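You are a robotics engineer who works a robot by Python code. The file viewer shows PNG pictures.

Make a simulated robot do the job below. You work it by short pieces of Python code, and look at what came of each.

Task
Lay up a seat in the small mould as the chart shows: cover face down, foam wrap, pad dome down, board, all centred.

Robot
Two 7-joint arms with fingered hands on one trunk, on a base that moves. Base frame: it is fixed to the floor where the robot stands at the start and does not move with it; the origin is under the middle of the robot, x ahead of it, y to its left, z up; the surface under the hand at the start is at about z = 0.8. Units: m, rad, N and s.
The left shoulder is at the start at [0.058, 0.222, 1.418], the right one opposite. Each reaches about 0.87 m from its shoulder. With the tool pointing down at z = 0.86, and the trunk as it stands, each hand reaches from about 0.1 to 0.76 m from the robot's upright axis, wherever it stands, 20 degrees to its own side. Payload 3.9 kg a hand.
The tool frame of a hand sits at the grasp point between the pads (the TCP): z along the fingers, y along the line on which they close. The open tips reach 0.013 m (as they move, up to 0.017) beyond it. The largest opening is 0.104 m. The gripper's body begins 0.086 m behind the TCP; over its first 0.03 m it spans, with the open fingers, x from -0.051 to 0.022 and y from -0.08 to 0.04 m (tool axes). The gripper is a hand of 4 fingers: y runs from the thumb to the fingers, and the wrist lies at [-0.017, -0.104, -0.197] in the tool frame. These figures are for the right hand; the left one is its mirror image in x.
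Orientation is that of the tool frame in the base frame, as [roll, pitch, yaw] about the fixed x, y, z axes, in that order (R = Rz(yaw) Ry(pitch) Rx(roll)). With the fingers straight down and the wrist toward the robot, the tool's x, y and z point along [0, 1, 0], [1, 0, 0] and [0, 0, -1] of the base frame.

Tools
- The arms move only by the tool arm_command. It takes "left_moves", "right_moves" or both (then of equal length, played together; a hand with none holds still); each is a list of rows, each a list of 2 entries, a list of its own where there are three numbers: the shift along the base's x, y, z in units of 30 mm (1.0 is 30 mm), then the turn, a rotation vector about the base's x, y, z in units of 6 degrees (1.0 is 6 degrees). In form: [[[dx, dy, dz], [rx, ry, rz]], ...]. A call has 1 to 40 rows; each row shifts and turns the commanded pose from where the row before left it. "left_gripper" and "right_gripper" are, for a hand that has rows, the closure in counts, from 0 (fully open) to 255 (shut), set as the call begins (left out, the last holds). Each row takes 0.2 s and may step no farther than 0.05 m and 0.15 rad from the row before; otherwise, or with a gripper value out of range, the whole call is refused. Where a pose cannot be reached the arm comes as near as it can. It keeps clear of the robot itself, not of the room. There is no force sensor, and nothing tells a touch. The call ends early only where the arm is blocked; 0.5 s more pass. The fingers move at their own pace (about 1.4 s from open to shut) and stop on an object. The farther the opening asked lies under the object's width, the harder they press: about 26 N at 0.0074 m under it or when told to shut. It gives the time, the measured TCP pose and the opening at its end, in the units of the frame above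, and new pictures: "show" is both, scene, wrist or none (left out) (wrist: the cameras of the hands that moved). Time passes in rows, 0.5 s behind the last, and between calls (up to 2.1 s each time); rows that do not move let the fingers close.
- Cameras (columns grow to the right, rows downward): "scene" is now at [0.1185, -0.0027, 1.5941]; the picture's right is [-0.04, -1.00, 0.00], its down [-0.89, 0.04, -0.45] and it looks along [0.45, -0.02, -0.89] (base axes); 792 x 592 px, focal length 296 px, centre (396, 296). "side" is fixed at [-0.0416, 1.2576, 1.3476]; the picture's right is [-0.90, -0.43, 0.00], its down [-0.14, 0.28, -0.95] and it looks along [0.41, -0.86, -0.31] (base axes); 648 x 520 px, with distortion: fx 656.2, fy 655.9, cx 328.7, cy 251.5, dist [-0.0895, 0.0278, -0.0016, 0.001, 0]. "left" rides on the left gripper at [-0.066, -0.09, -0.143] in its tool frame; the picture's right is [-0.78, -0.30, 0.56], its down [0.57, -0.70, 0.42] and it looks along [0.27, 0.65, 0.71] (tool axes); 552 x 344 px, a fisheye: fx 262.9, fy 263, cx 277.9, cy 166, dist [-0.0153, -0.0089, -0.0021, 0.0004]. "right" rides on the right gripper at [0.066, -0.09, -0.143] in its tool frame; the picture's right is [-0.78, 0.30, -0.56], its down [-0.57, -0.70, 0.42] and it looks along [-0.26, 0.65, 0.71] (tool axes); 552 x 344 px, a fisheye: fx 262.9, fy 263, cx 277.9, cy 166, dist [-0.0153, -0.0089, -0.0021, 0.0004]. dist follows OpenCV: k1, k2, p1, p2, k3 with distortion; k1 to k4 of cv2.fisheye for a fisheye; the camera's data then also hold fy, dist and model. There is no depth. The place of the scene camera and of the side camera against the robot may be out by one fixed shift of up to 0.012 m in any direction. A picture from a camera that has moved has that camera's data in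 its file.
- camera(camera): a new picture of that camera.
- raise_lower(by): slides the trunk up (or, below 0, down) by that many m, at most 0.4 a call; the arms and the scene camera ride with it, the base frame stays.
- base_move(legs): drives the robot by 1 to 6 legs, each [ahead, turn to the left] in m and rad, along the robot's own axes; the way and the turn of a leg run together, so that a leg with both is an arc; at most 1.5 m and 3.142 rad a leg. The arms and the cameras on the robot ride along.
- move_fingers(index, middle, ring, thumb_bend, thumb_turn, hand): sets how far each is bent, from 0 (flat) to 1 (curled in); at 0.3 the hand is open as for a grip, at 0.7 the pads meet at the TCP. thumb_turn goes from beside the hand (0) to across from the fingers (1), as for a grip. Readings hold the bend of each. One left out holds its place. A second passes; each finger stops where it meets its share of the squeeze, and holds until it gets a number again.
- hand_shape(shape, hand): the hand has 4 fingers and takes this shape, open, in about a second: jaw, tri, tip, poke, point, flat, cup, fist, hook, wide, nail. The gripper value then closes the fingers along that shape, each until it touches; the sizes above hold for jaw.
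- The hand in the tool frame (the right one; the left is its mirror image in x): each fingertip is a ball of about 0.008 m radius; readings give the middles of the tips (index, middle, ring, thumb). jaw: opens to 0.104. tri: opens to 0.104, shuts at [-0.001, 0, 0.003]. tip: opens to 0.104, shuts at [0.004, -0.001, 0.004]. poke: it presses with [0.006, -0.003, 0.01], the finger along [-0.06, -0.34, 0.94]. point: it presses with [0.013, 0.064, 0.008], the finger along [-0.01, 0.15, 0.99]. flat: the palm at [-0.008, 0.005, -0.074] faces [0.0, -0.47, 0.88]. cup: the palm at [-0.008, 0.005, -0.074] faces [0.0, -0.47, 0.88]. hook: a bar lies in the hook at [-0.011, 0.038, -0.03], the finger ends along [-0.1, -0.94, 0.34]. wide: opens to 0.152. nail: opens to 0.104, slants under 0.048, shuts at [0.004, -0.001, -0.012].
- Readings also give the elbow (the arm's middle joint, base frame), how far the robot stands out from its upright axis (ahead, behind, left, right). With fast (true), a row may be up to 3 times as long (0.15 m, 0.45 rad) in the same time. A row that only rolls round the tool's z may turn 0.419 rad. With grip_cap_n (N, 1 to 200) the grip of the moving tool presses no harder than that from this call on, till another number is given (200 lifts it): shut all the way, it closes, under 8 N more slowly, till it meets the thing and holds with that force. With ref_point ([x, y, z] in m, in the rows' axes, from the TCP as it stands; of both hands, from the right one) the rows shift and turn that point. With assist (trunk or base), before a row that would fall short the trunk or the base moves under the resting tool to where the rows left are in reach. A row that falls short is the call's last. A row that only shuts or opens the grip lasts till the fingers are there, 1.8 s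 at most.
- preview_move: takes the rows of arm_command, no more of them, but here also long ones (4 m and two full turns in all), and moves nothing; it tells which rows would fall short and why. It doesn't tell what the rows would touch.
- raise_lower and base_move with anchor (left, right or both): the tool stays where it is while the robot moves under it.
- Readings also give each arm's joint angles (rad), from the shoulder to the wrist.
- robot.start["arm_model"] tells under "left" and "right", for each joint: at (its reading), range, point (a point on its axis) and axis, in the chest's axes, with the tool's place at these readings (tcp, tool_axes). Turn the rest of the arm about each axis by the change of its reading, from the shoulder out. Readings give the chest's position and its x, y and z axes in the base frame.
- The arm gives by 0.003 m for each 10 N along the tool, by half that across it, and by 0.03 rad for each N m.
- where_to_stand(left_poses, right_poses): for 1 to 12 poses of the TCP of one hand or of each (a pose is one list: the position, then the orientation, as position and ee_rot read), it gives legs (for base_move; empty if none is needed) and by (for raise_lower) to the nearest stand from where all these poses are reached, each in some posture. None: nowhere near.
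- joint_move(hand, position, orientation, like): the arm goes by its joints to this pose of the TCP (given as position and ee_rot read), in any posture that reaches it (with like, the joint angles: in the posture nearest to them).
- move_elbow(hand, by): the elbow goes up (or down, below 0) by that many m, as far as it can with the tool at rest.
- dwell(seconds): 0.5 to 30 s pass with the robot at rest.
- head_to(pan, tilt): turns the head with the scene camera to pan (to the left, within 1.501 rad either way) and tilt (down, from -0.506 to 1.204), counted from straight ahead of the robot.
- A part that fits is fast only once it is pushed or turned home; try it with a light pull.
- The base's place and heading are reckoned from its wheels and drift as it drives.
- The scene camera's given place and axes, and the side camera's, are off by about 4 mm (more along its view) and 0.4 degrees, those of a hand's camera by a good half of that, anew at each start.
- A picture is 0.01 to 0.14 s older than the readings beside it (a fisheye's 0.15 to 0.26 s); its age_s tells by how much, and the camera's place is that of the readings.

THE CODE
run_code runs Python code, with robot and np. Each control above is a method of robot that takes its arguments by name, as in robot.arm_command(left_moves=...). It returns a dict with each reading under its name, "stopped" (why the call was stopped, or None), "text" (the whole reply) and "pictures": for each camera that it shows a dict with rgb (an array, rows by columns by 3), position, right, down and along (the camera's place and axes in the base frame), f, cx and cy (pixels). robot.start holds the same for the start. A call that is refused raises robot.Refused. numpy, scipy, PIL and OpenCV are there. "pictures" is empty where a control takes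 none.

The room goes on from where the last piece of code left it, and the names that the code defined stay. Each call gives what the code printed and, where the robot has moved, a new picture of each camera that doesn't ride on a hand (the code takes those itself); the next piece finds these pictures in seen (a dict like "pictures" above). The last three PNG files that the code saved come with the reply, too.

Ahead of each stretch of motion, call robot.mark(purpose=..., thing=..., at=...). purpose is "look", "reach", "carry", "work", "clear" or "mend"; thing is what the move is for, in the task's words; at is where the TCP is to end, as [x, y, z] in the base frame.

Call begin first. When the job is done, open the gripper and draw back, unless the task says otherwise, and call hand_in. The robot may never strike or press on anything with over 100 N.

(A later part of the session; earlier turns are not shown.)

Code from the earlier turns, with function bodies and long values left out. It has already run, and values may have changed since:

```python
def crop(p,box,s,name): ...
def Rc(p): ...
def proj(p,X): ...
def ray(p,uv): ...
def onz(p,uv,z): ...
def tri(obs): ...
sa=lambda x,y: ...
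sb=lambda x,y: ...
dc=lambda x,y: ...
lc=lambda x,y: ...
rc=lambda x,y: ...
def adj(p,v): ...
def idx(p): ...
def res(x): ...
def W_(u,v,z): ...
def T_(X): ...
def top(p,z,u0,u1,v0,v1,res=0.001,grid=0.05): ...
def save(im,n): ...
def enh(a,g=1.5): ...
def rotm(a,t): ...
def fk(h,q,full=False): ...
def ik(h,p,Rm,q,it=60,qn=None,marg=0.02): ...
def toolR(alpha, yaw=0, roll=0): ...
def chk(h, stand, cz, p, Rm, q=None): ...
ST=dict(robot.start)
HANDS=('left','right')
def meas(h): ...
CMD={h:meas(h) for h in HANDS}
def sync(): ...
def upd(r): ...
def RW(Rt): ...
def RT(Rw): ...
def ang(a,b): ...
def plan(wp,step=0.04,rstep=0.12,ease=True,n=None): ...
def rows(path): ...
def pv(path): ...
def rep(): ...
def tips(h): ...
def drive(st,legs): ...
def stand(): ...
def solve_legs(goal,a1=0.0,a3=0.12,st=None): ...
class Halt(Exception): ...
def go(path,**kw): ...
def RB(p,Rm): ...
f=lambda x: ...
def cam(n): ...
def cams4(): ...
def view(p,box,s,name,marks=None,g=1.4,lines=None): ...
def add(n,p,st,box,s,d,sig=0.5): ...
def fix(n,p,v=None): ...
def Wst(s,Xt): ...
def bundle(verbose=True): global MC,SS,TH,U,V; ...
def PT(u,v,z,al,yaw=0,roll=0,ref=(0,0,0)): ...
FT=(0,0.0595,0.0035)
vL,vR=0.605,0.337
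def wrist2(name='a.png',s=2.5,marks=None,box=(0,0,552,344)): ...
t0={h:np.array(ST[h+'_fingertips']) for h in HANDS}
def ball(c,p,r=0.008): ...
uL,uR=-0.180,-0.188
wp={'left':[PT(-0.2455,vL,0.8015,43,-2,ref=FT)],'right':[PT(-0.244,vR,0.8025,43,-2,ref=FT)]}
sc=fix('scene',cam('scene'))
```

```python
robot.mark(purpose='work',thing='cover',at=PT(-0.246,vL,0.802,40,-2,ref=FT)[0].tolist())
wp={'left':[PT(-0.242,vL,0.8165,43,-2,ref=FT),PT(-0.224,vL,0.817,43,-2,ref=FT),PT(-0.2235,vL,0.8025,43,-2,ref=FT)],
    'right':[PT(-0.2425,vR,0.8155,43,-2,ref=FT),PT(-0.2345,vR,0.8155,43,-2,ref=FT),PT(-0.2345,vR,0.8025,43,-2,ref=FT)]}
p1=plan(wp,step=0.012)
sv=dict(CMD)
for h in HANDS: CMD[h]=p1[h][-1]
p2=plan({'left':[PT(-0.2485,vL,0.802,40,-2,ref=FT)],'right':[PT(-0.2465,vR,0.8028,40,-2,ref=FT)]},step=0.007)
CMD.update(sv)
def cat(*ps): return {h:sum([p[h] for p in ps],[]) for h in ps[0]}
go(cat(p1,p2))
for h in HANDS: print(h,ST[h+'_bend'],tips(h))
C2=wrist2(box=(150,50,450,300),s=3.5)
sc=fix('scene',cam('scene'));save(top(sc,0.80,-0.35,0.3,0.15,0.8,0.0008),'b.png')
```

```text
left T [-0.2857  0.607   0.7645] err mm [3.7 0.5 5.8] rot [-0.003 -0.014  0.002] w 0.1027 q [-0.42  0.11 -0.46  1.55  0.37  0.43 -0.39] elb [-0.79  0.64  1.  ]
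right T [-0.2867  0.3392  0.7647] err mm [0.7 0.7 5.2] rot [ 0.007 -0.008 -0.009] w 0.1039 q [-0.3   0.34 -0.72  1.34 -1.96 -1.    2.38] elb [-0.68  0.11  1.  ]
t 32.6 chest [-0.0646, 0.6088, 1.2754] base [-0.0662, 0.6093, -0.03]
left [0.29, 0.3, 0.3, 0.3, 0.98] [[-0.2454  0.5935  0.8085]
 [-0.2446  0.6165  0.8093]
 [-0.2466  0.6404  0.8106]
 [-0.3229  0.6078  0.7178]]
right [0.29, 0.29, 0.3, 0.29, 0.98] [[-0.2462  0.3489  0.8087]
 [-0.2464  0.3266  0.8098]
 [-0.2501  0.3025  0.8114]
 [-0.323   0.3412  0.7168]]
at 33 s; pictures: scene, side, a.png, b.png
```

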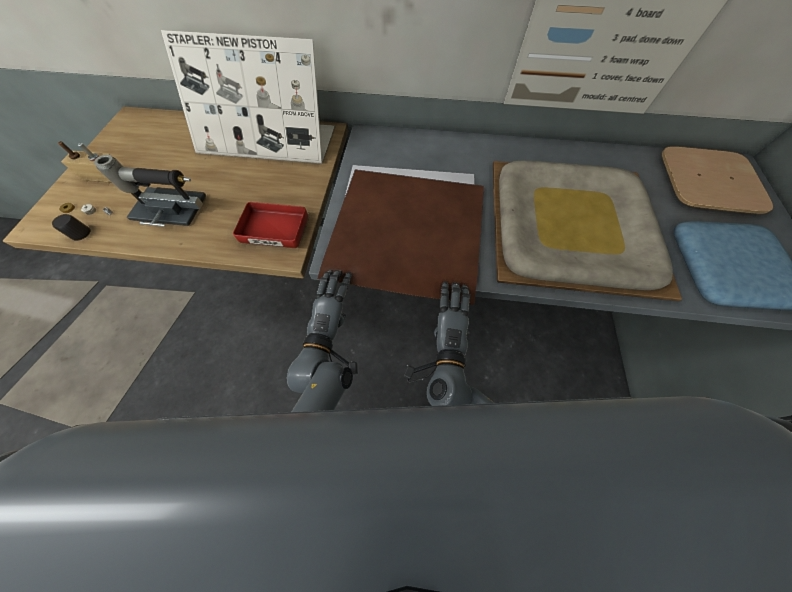

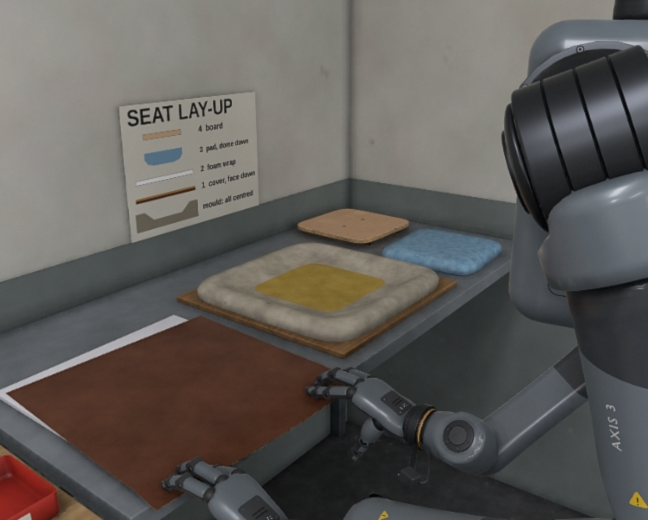

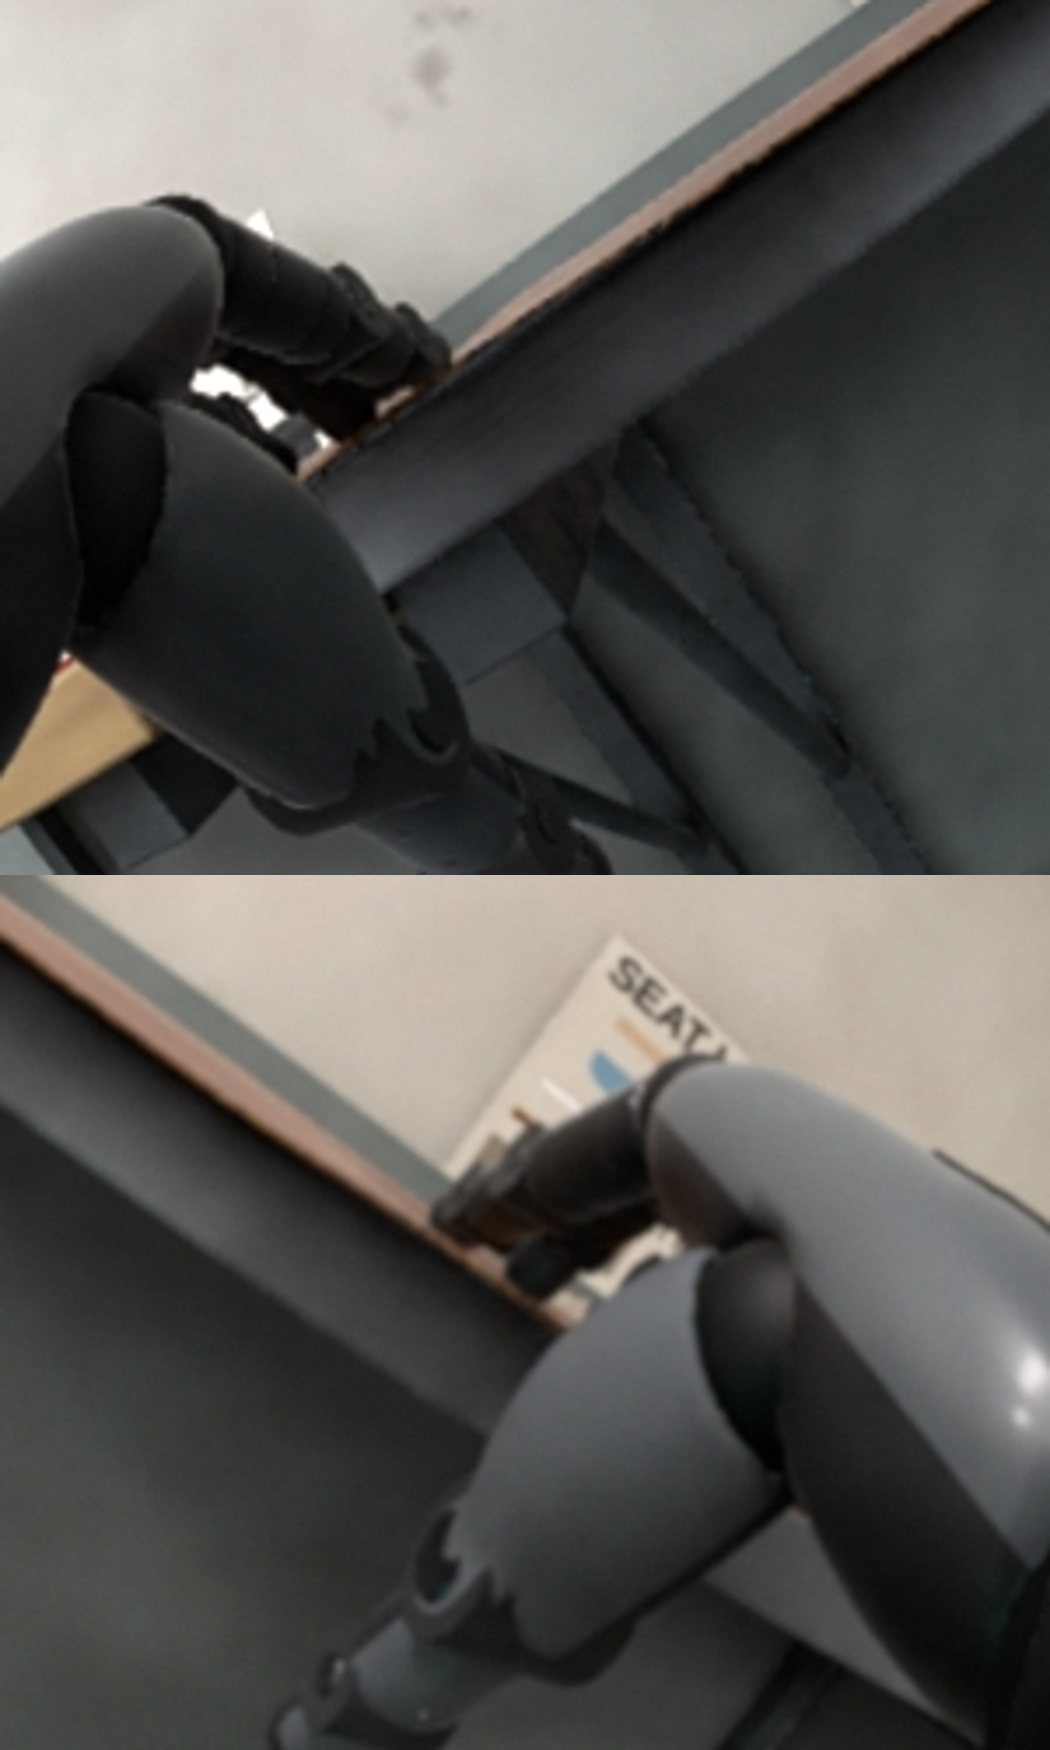

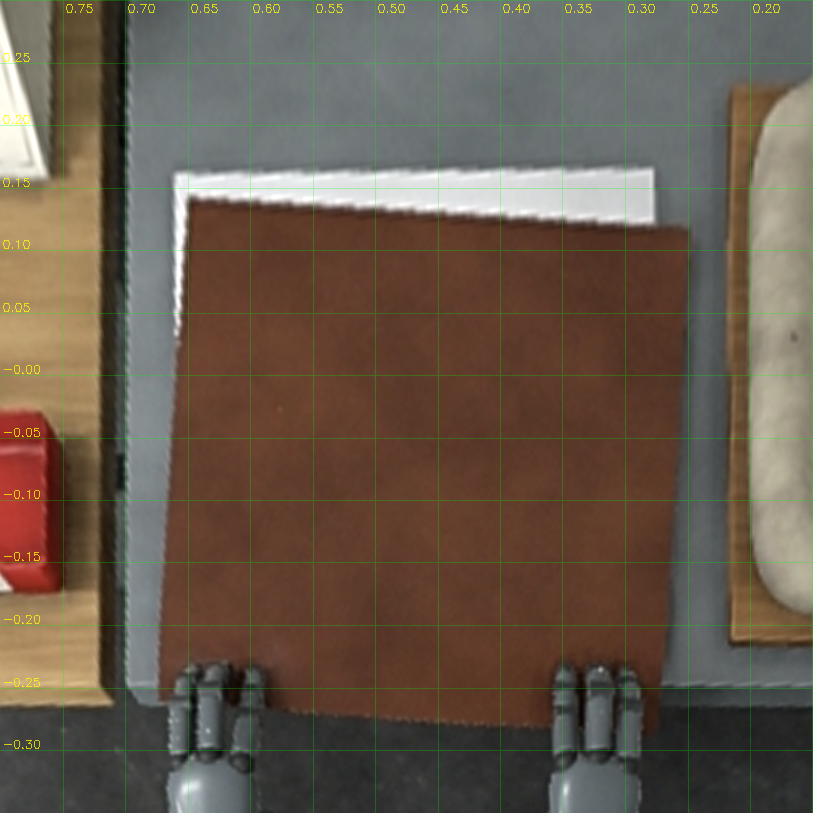

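```python
tgt=PT(-0.260,vR+0.002,0.808,33,-2)
robot.mark(purpose='reach',thing='cover',at=tgt[0].tolist())
pth=plan({'right':[tgt]},n=6,ease=False);r=pv(pth)
assert 'every row is in reach' in r
go(pth,right_gripper=255)
print(ST['right_bend'],tips('right'),ST['right_fingertips'])
C2=wrist2(box=(150,50,450,300),s=3.5)
view(fix('side',cam('side')),(200,300,480,520),4,'b.png',g=1.8);
```

```text
6 rows: every row is in reach
right fingertips at the last pose, as now bent (base frame): [[0.419, 0.456, 0.857], [0.415, 0.434, 0.858], [0.407, 0.411, 0.859], [0.352, 0.46, 0.758]]
left T [-0.2853  0.608   0.765 ] err mm [4.1 1.6 6.3] rot [-0.003 -0.015 -0.   ] w 0.1034 q [-0.42  0.11 -0.46  1.55  0.37  0.44 -0.39] elb [-0.8   0.64  1.  ]
right T [-0.2587  0.3387  0.8093] err mm [ 1.3 -0.3  1.3] rot [-0.001  0.    -0.   ] w 0.0786 q [-0.28  0.36 -0.68  1.41 -2.   -1.01  2.37] elb [-0.67  0.11  1.  ]
t 34.3 chest [-0.0644, 0.6086, 1.276] base [-0.0663, 0.6093, -0.03]
[0.3, 0.3, 0.49, 0.49, 1.0] [[-0.2235  0.3494  0.8574]
 [-0.2236  0.3266  0.8565]
 [-0.2405  0.3055  0.8397]
 [-0.2762  0.3393  0.777 ]] [[0.0118, 0.0593, 0.0029], [-0.0109, 0.0589, 0.004], [-0.0326, 0.036, -0.0003], [0.0, -0.0366, 0.0029]]
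at 36 s; pictures: scene, side, a.png, b.png
```

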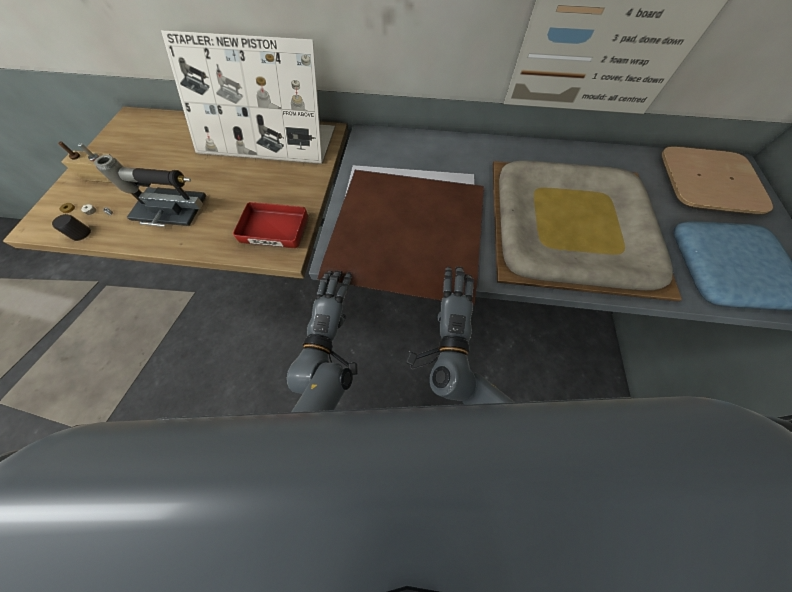

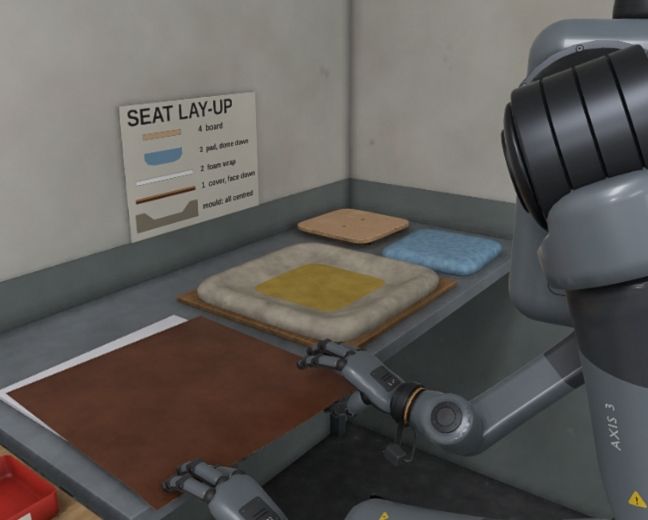

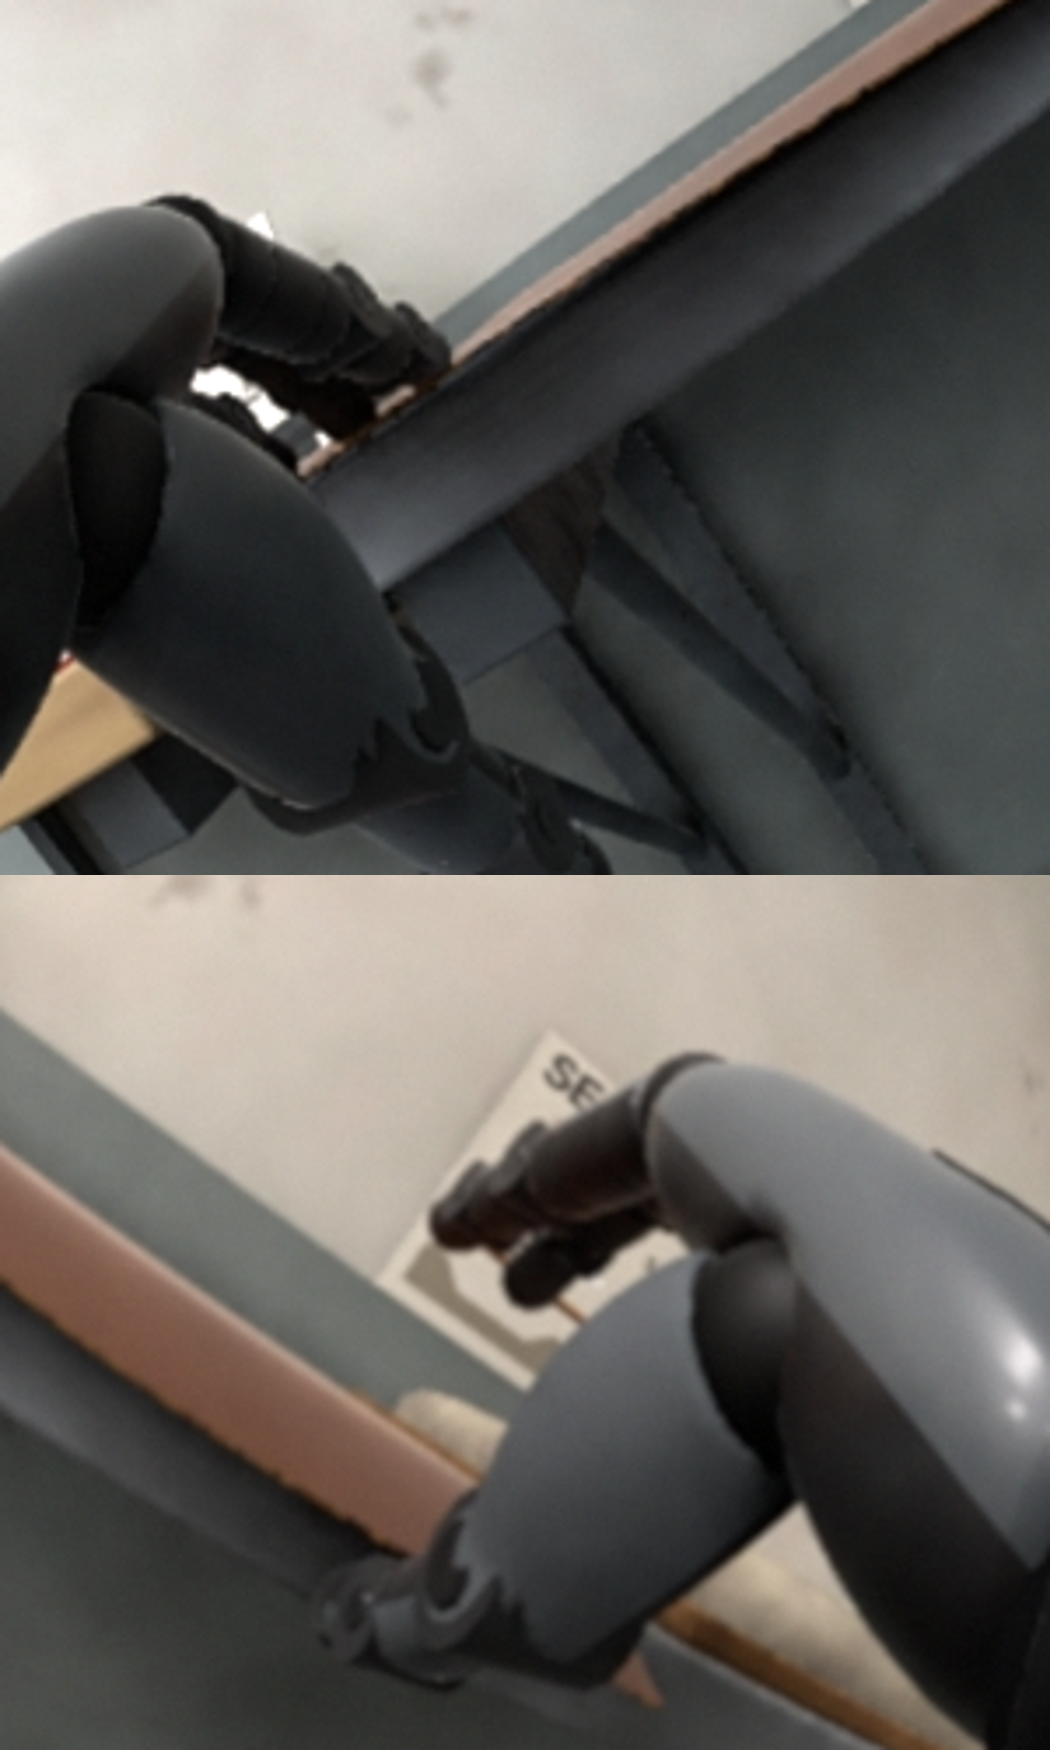

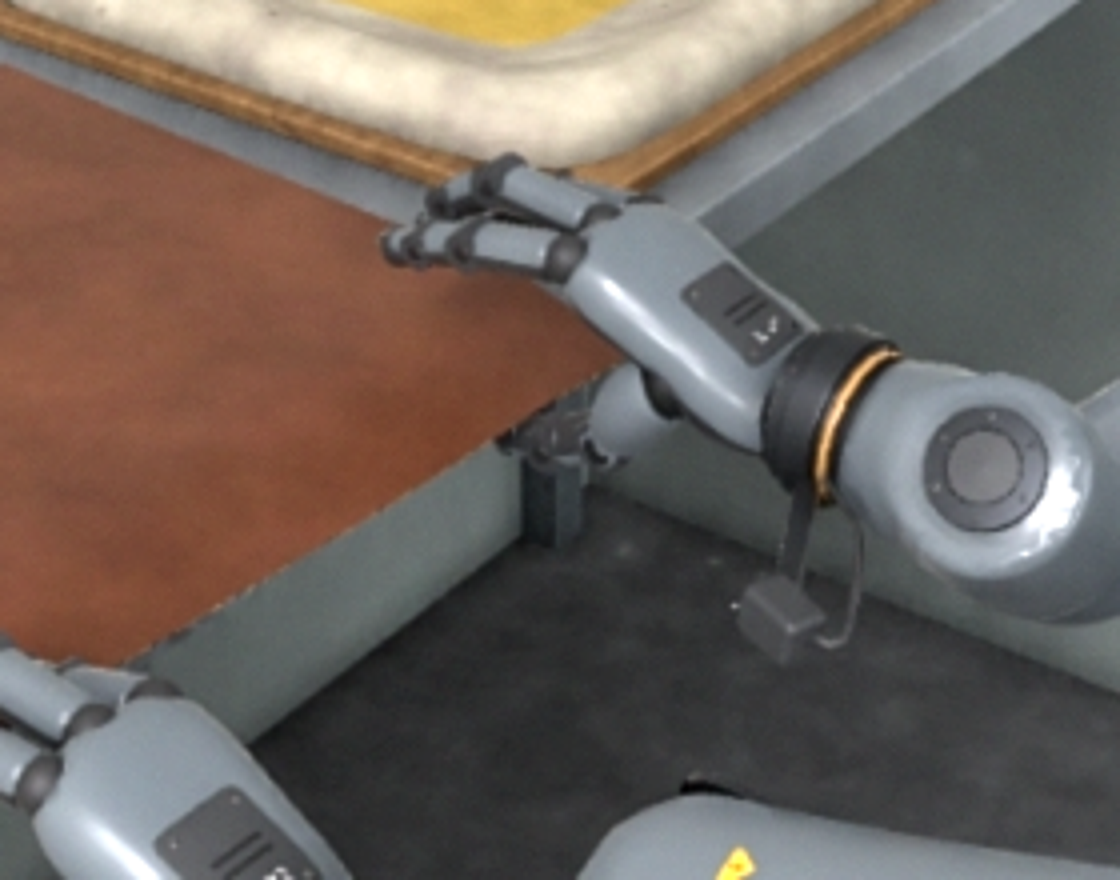

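```python
robot.mark(purpose='mend',thing='cover',at=tgt[0].tolist())
r=go({'right':[CMD['right']]},right_gripper=255)
print(r['text'][:200]);print(ST['right_bend'],tips('right'),ST['right_fingertips'])
```

```text
left T [-0.2857  0.6082  0.7646] err mm [3.7 1.7 5.9] rot [-0.001 -0.016  0.001] w 0.1043 q [-0.42  0.11 -0.46  1.55  0.37  0.44 -0.39] elb [-0.8   0.64  1.  ]
right T [-0.2589  0.3388  0.8091] err mm [ 1.1 -0.2  1.1] rot [-0.001  0.    -0.   ] w 0.0538 q [-0.28  0.36 -0.68  1.41 -2.   -1.01  2.37] elb [-0.67  0.11  1.  ]
t 36.5 chest [-0.0645, 0.6087, 1.2761] base [-0.0663, 0.6093, -0.03]
time_s: 36.5
left_position: [0.4085, 0.7216, 0.7646]
left_ee_rot: [2.253, 0.0, 1.347]
left_grip_width: 0.1043
left_shape: jaw
left_bend: [0.28, 0.29, 0.3, 0.3, 0.98]
left_fingertips: [[-0.0122, 0.0607
[0.48, 0.47, 0.57, 0.52, 1.0] [[-0.236   0.3483  0.8371]
 [-0.2352  0.3268  0.8387]
 [-0.2467  0.3064  0.8303]
 [-0.2733  0.3394  0.7811]] [[0.0103, 0.0358, 0.0036], [-0.0112, 0.0379, 0.0041], [-0.032, 0.025, -0.0004], [0.0001, -0.0313, 0.0032]]
at 37 s; pictures: scene, side
```

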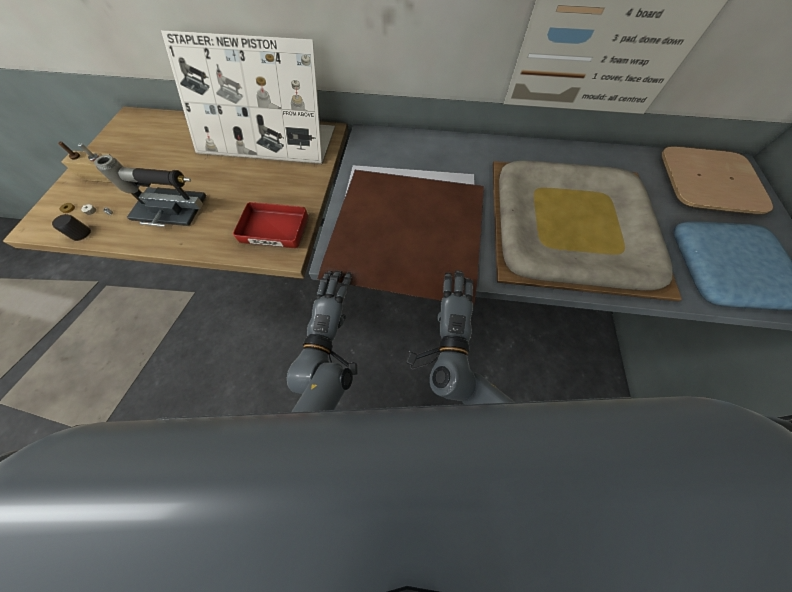

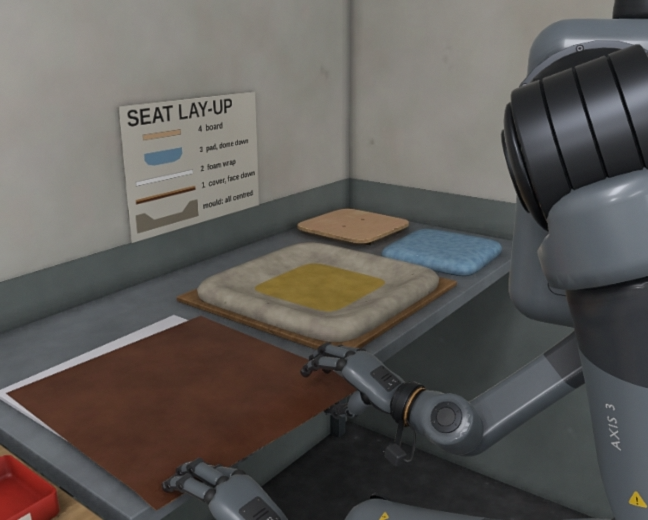

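```python
r=go({'right':[CMD['right']]*4})
print(ST['right_bend'],tips('right'),ST['right_fingertips'])
C2=wrist2(box=(150,50,450,300),s=3.5)
view(fix('side',cam('side')),(200,300,480,520),4,'b.png',g=1.8);
```

```text
left T [-0.2861  0.608   0.7637] err mm [3.3 1.6 5. ] rot [-0.002 -0.019 -0.   ] w 0.1043 q [-0.42  0.11 -0.46  1.55  0.37  0.44 -0.39] elb [-0.79  0.64  1.  ]
right T [-0.2599  0.3396  0.81  ] err mm [0.1 0.6 2. ] rot [-0.001 -0.001  0.001] w 0.0001 q [-0.28  0.36 -0.69  1.41 -2.01 -1.01  2.37] elb [-0.67  0.11  1.  ]
t 39.5 chest [-0.0648, 0.6088, 1.2761] base [-0.0663, 0.6093, -0.03]
[0.72, 0.71, 0.72, 0.63, 1.0] [[-0.2589  0.3463  0.8073]
 [-0.2564  0.3283  0.8087]
 [-0.2602  0.3106  0.8097]
 [-0.2675  0.34    0.7959]] [[0.0067, -0.0018, 0.0021], [-0.0112, 0.001, 0.0039], [-0.029, 0.0001, 0.0007], [0.0001, -0.016, 0.0013]]
at 40 s; pictures: scene, side, a.png, b.png
```

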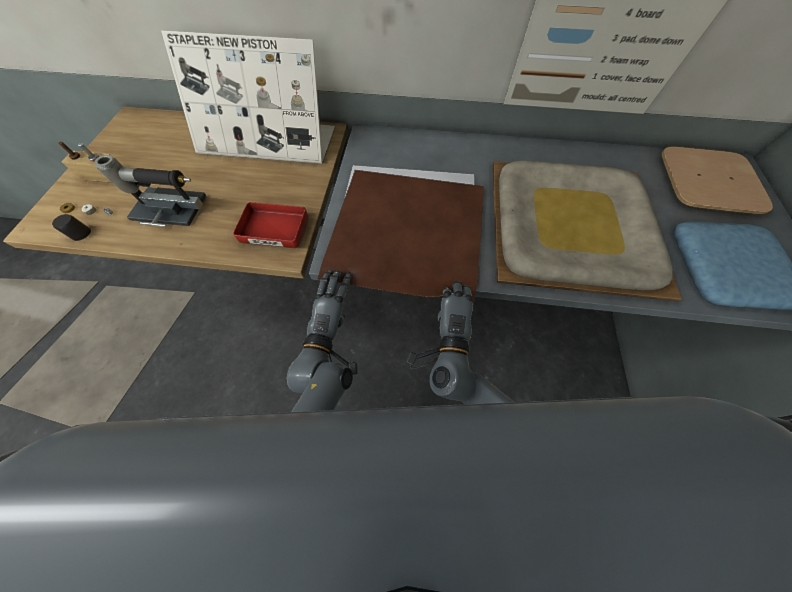

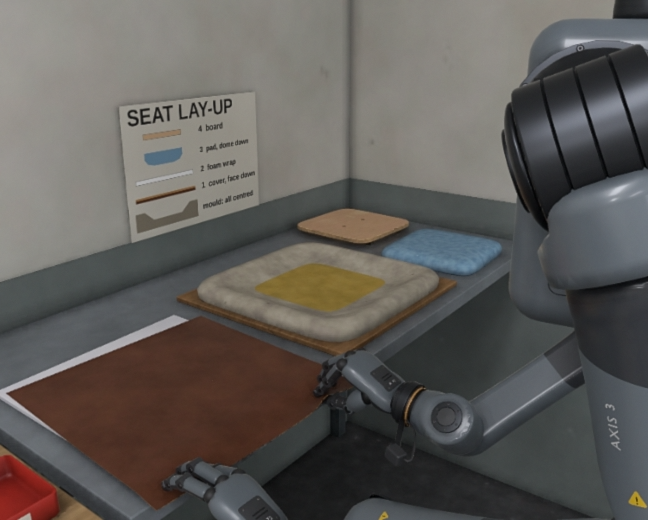

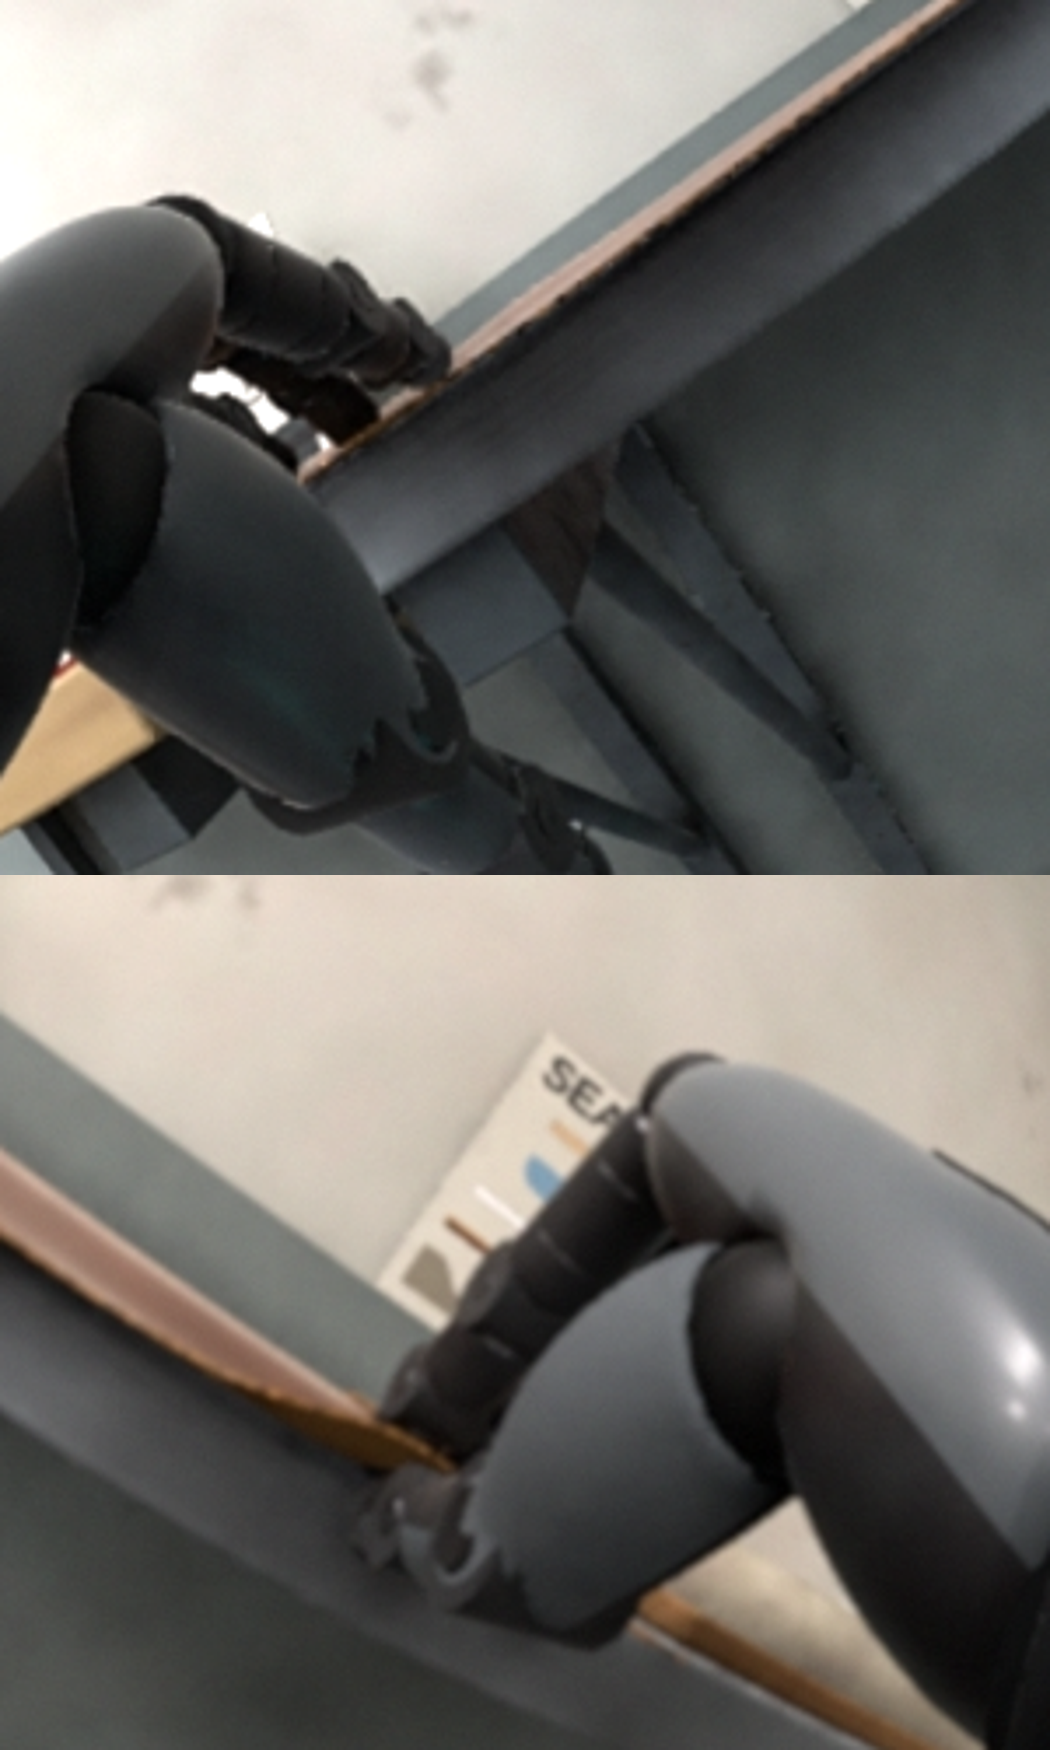

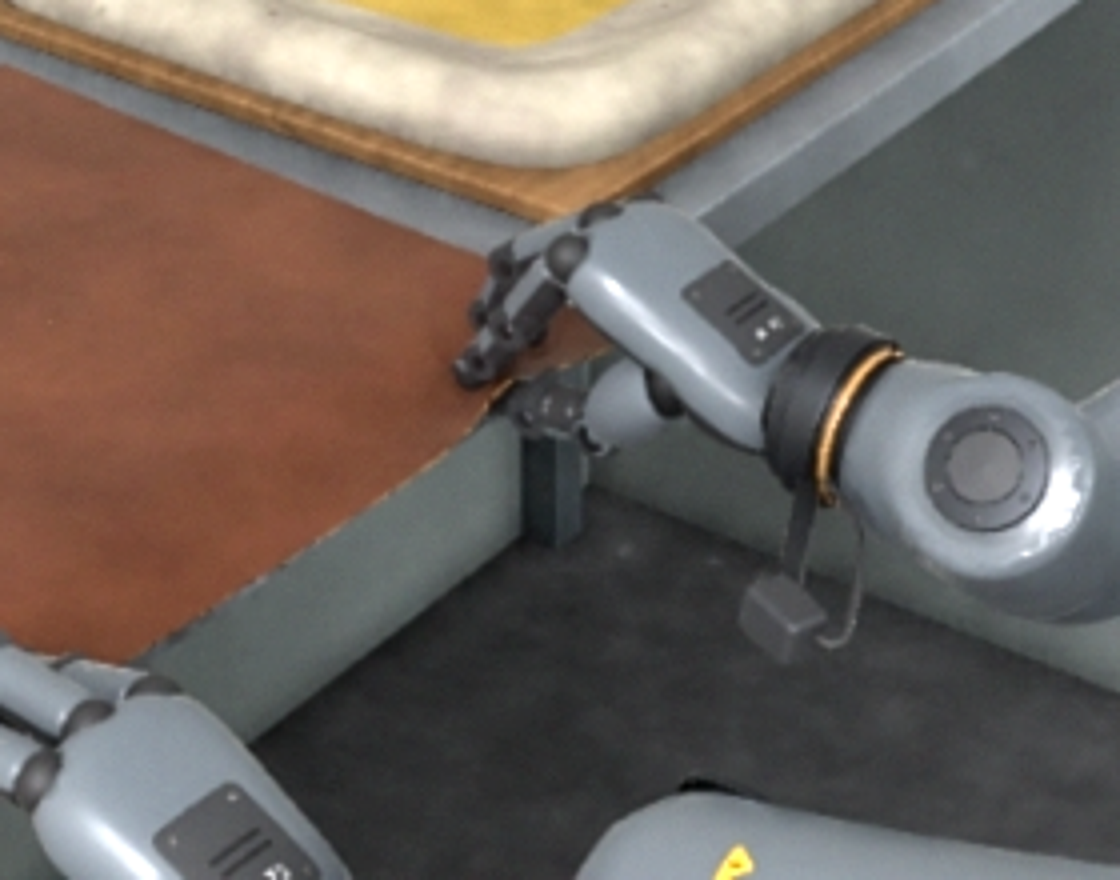

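```python
tl=PT(-0.258,vL-0.005,0.805,33,-2);tr=PT(-0.280,vR-0.005,0.811,33,-1)
robot.mark(purpose='reach',thing='cover',at=tl[0].tolist())
l1=(CMD['left'][0]+np.array([0,0,0.012]),CMD['left'][1])
pth=plan({'left':[l1,tl],'right':[CMD['right'],tr]},step=0.012);r=pv(pth)
assert 'every row is in reach' in r
go(pth)
print(ST['right_bend'],tips('right'),tips('left'))
C2=wrist2(box=(150,50,450,300),s=3.5)
sc=fix('scene',cam('scene'));save(top(sc,0.80,-0.35,0.3,0.15,0.8,0.0008),'b.png')
```

```text
6 rows: every row is in reach
left fingertips at the last pose, as now bent (base frame): [[0.466, 0.689, 0.853], [0.472, 0.711, 0.853], [0.474, 0.735, 0.855], [0.404, 0.716, 0.755]]
right fingertips at the last pose, as now bent (base frame): [[0.364, 0.456, 0.809], [0.363, 0.438, 0.81], [0.357, 0.421, 0.811], [0.355, 0.451, 0.797]]
left T [-0.2575  0.6008  0.805 ] err mm [0.5 0.8 0. ] rot [ 0.     0.    -0.002] w 0.1022 q [-0.38  0.1  -0.47  1.58  0.35  0.47 -0.39] elb [-0.78  0.64  1.  ]
right T [-0.2801  0.3328  0.8125] err mm [-0.1  0.8  1.5] rot [ 0.005 -0.001 -0.001] w 0.0001 q [-0.33  0.41 -0.7   1.46 -2.01 -1.02  2.39] elb [-0.68  0.09  1.01]
t 41.1 chest [-0.0634, 0.6084, 1.2758] base [-0.0663, 0.6093, -0.03]
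[0.71, 0.72, 0.72, 0.63, 1.0] [[-0.2778  0.3395  0.8097]
 [-0.2765  0.3215  0.8112]
 [-0.28    0.3038  0.8121]
 [-0.2877  0.3335  0.7988]] [[-0.2256  0.5874  0.8478]
 [-0.2211  0.6099  0.8534]
 [-0.2235  0.6341  0.855 ]
 [-0.2894  0.6017  0.7546]]
at 41 s; pictures: scene, side, a.png, b.png
```

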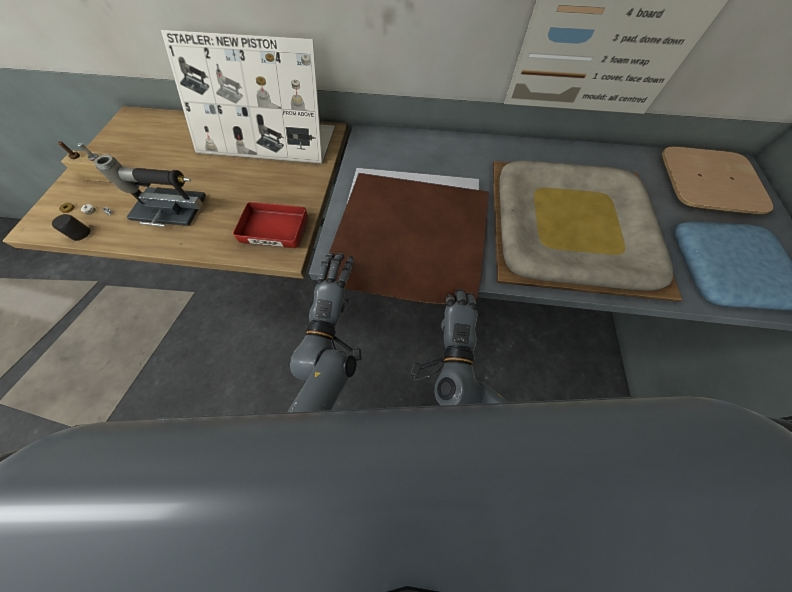

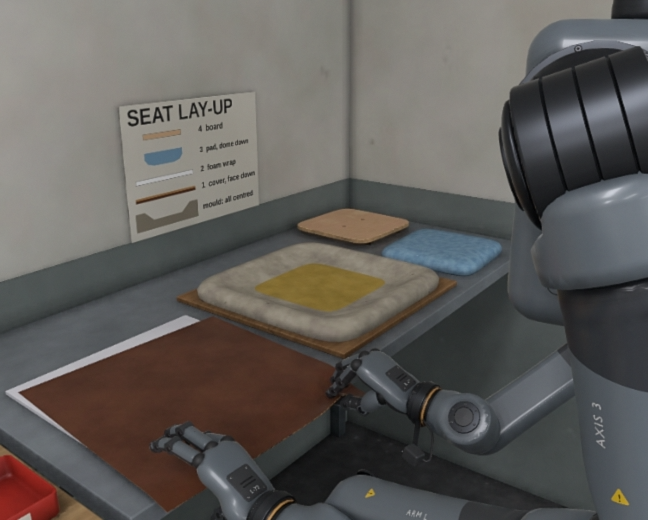

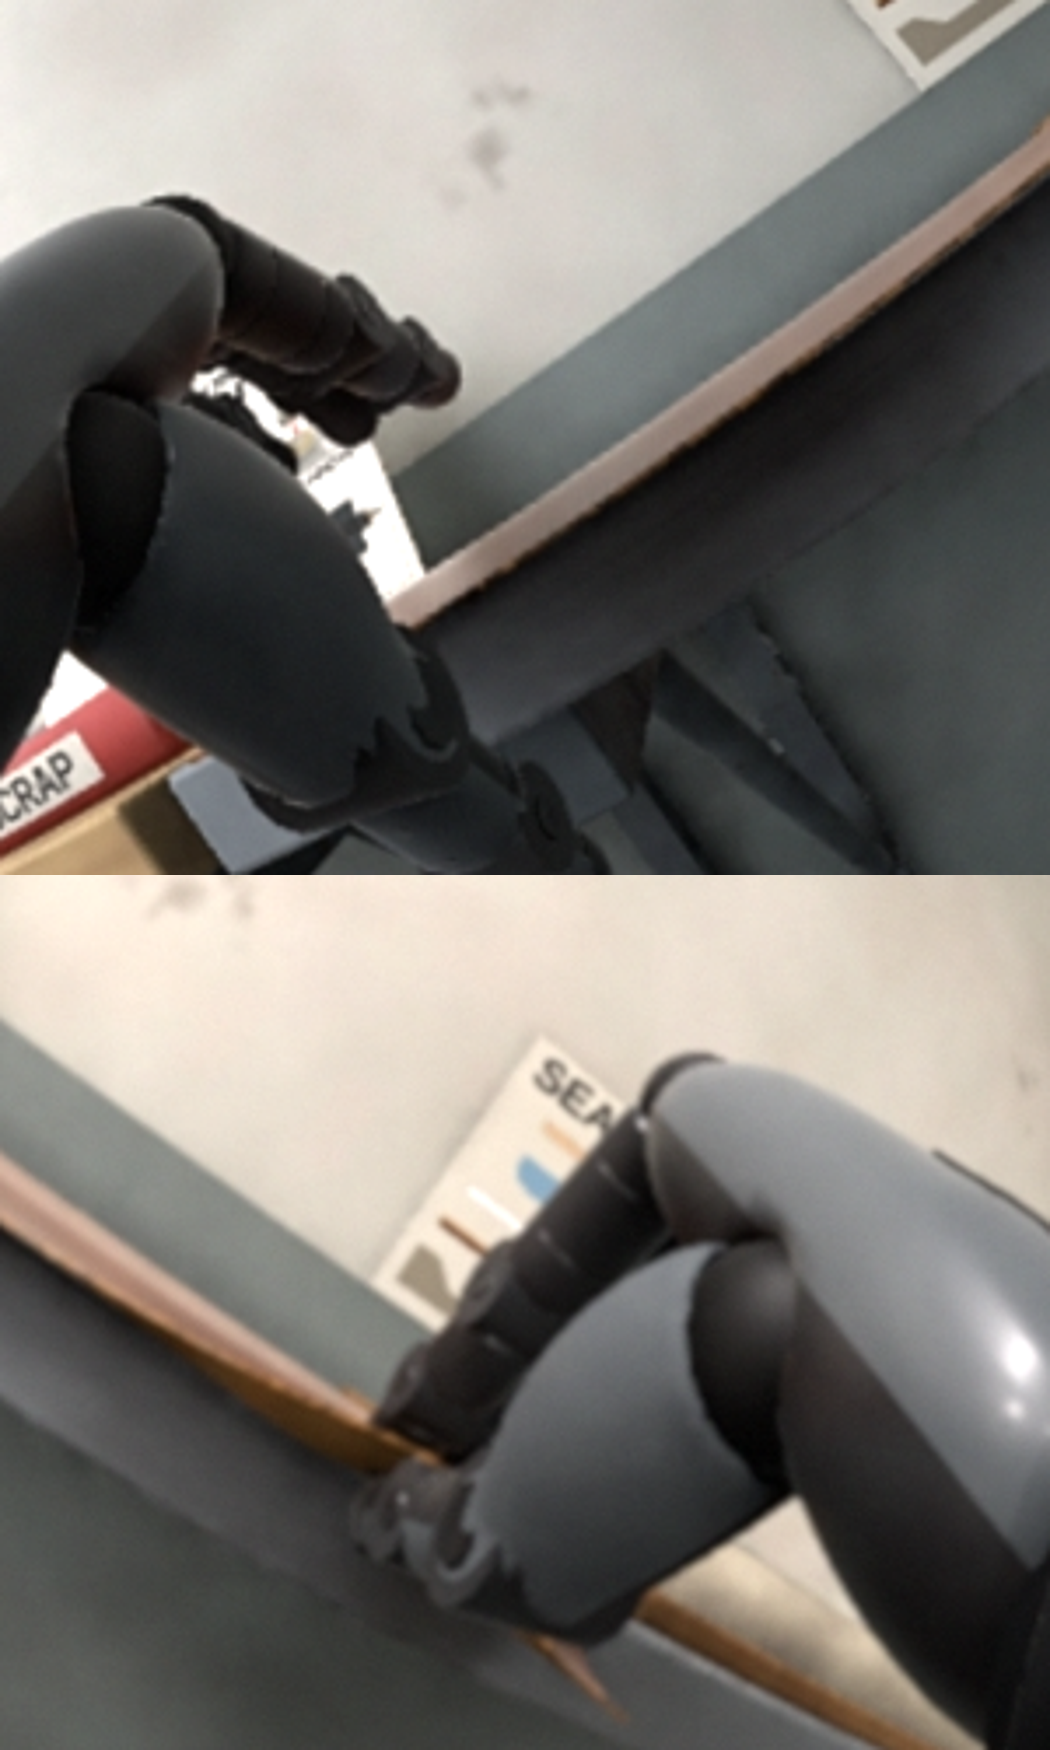

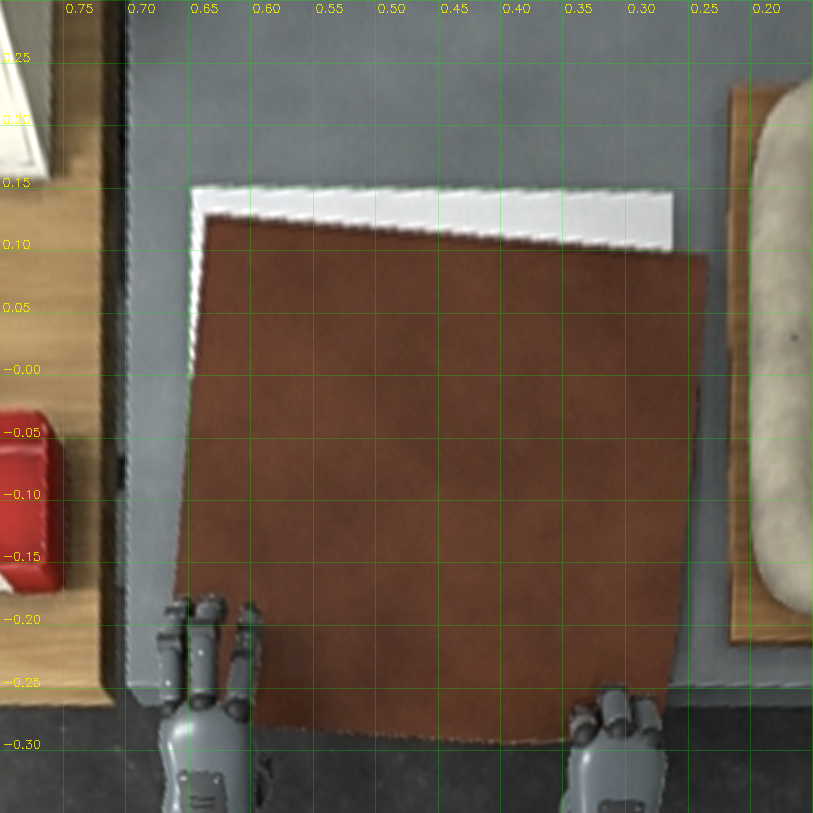

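```python
tl=PT(-0.2575,0.600,0.808,33,-3)
robot.mark(purpose='reach',thing='cover',at=tl[0].tolist())
go({'left':[tl]*8},left_gripper=255)
print(ST['left_bend'],tips('left'),ST['left_fingertips'])
C2=wrist2(box=(150,50,450,300),s=3.5)
```

```text
left T [-0.2558  0.5995  0.8067] err mm [ 1.7 -0.5 -1.3] rot [-0.001  0.    -0.003] w 0.0446 q [-0.37  0.12 -0.47  1.59  0.35  0.46 -0.37] elb [-0.78  0.64  1.  ]
right T [-0.28    0.3329  0.8125] err mm [0.  0.9 1.5] rot [ 0.005 -0.002  0.001] w 0.0001 q [-0.33  0.41 -0.7   1.46 -2.01 -1.02  2.39] elb [-0.68  0.09  1.01]
t 43.1 chest [-0.0635, 0.6086, 1.2758] base [-0.0663, 0.6093, -0.03]
[0.56, 0.52, 0.53, 0.52, 1.0] [[-0.2391  0.5901  0.8258]
 [-0.2343  0.61    0.8306]
 [-0.2377  0.6306  0.8324]
 [-0.2704  0.5997  0.7788]] [[-0.0084, 0.0254, 0.004], [0.0117, 0.0314, 0.0045], [0.0321, 0.0305, -0.0003], [-0.0005, -0.0313, 0.003]]
at 43 s; pictures: scene, side, a.png
```

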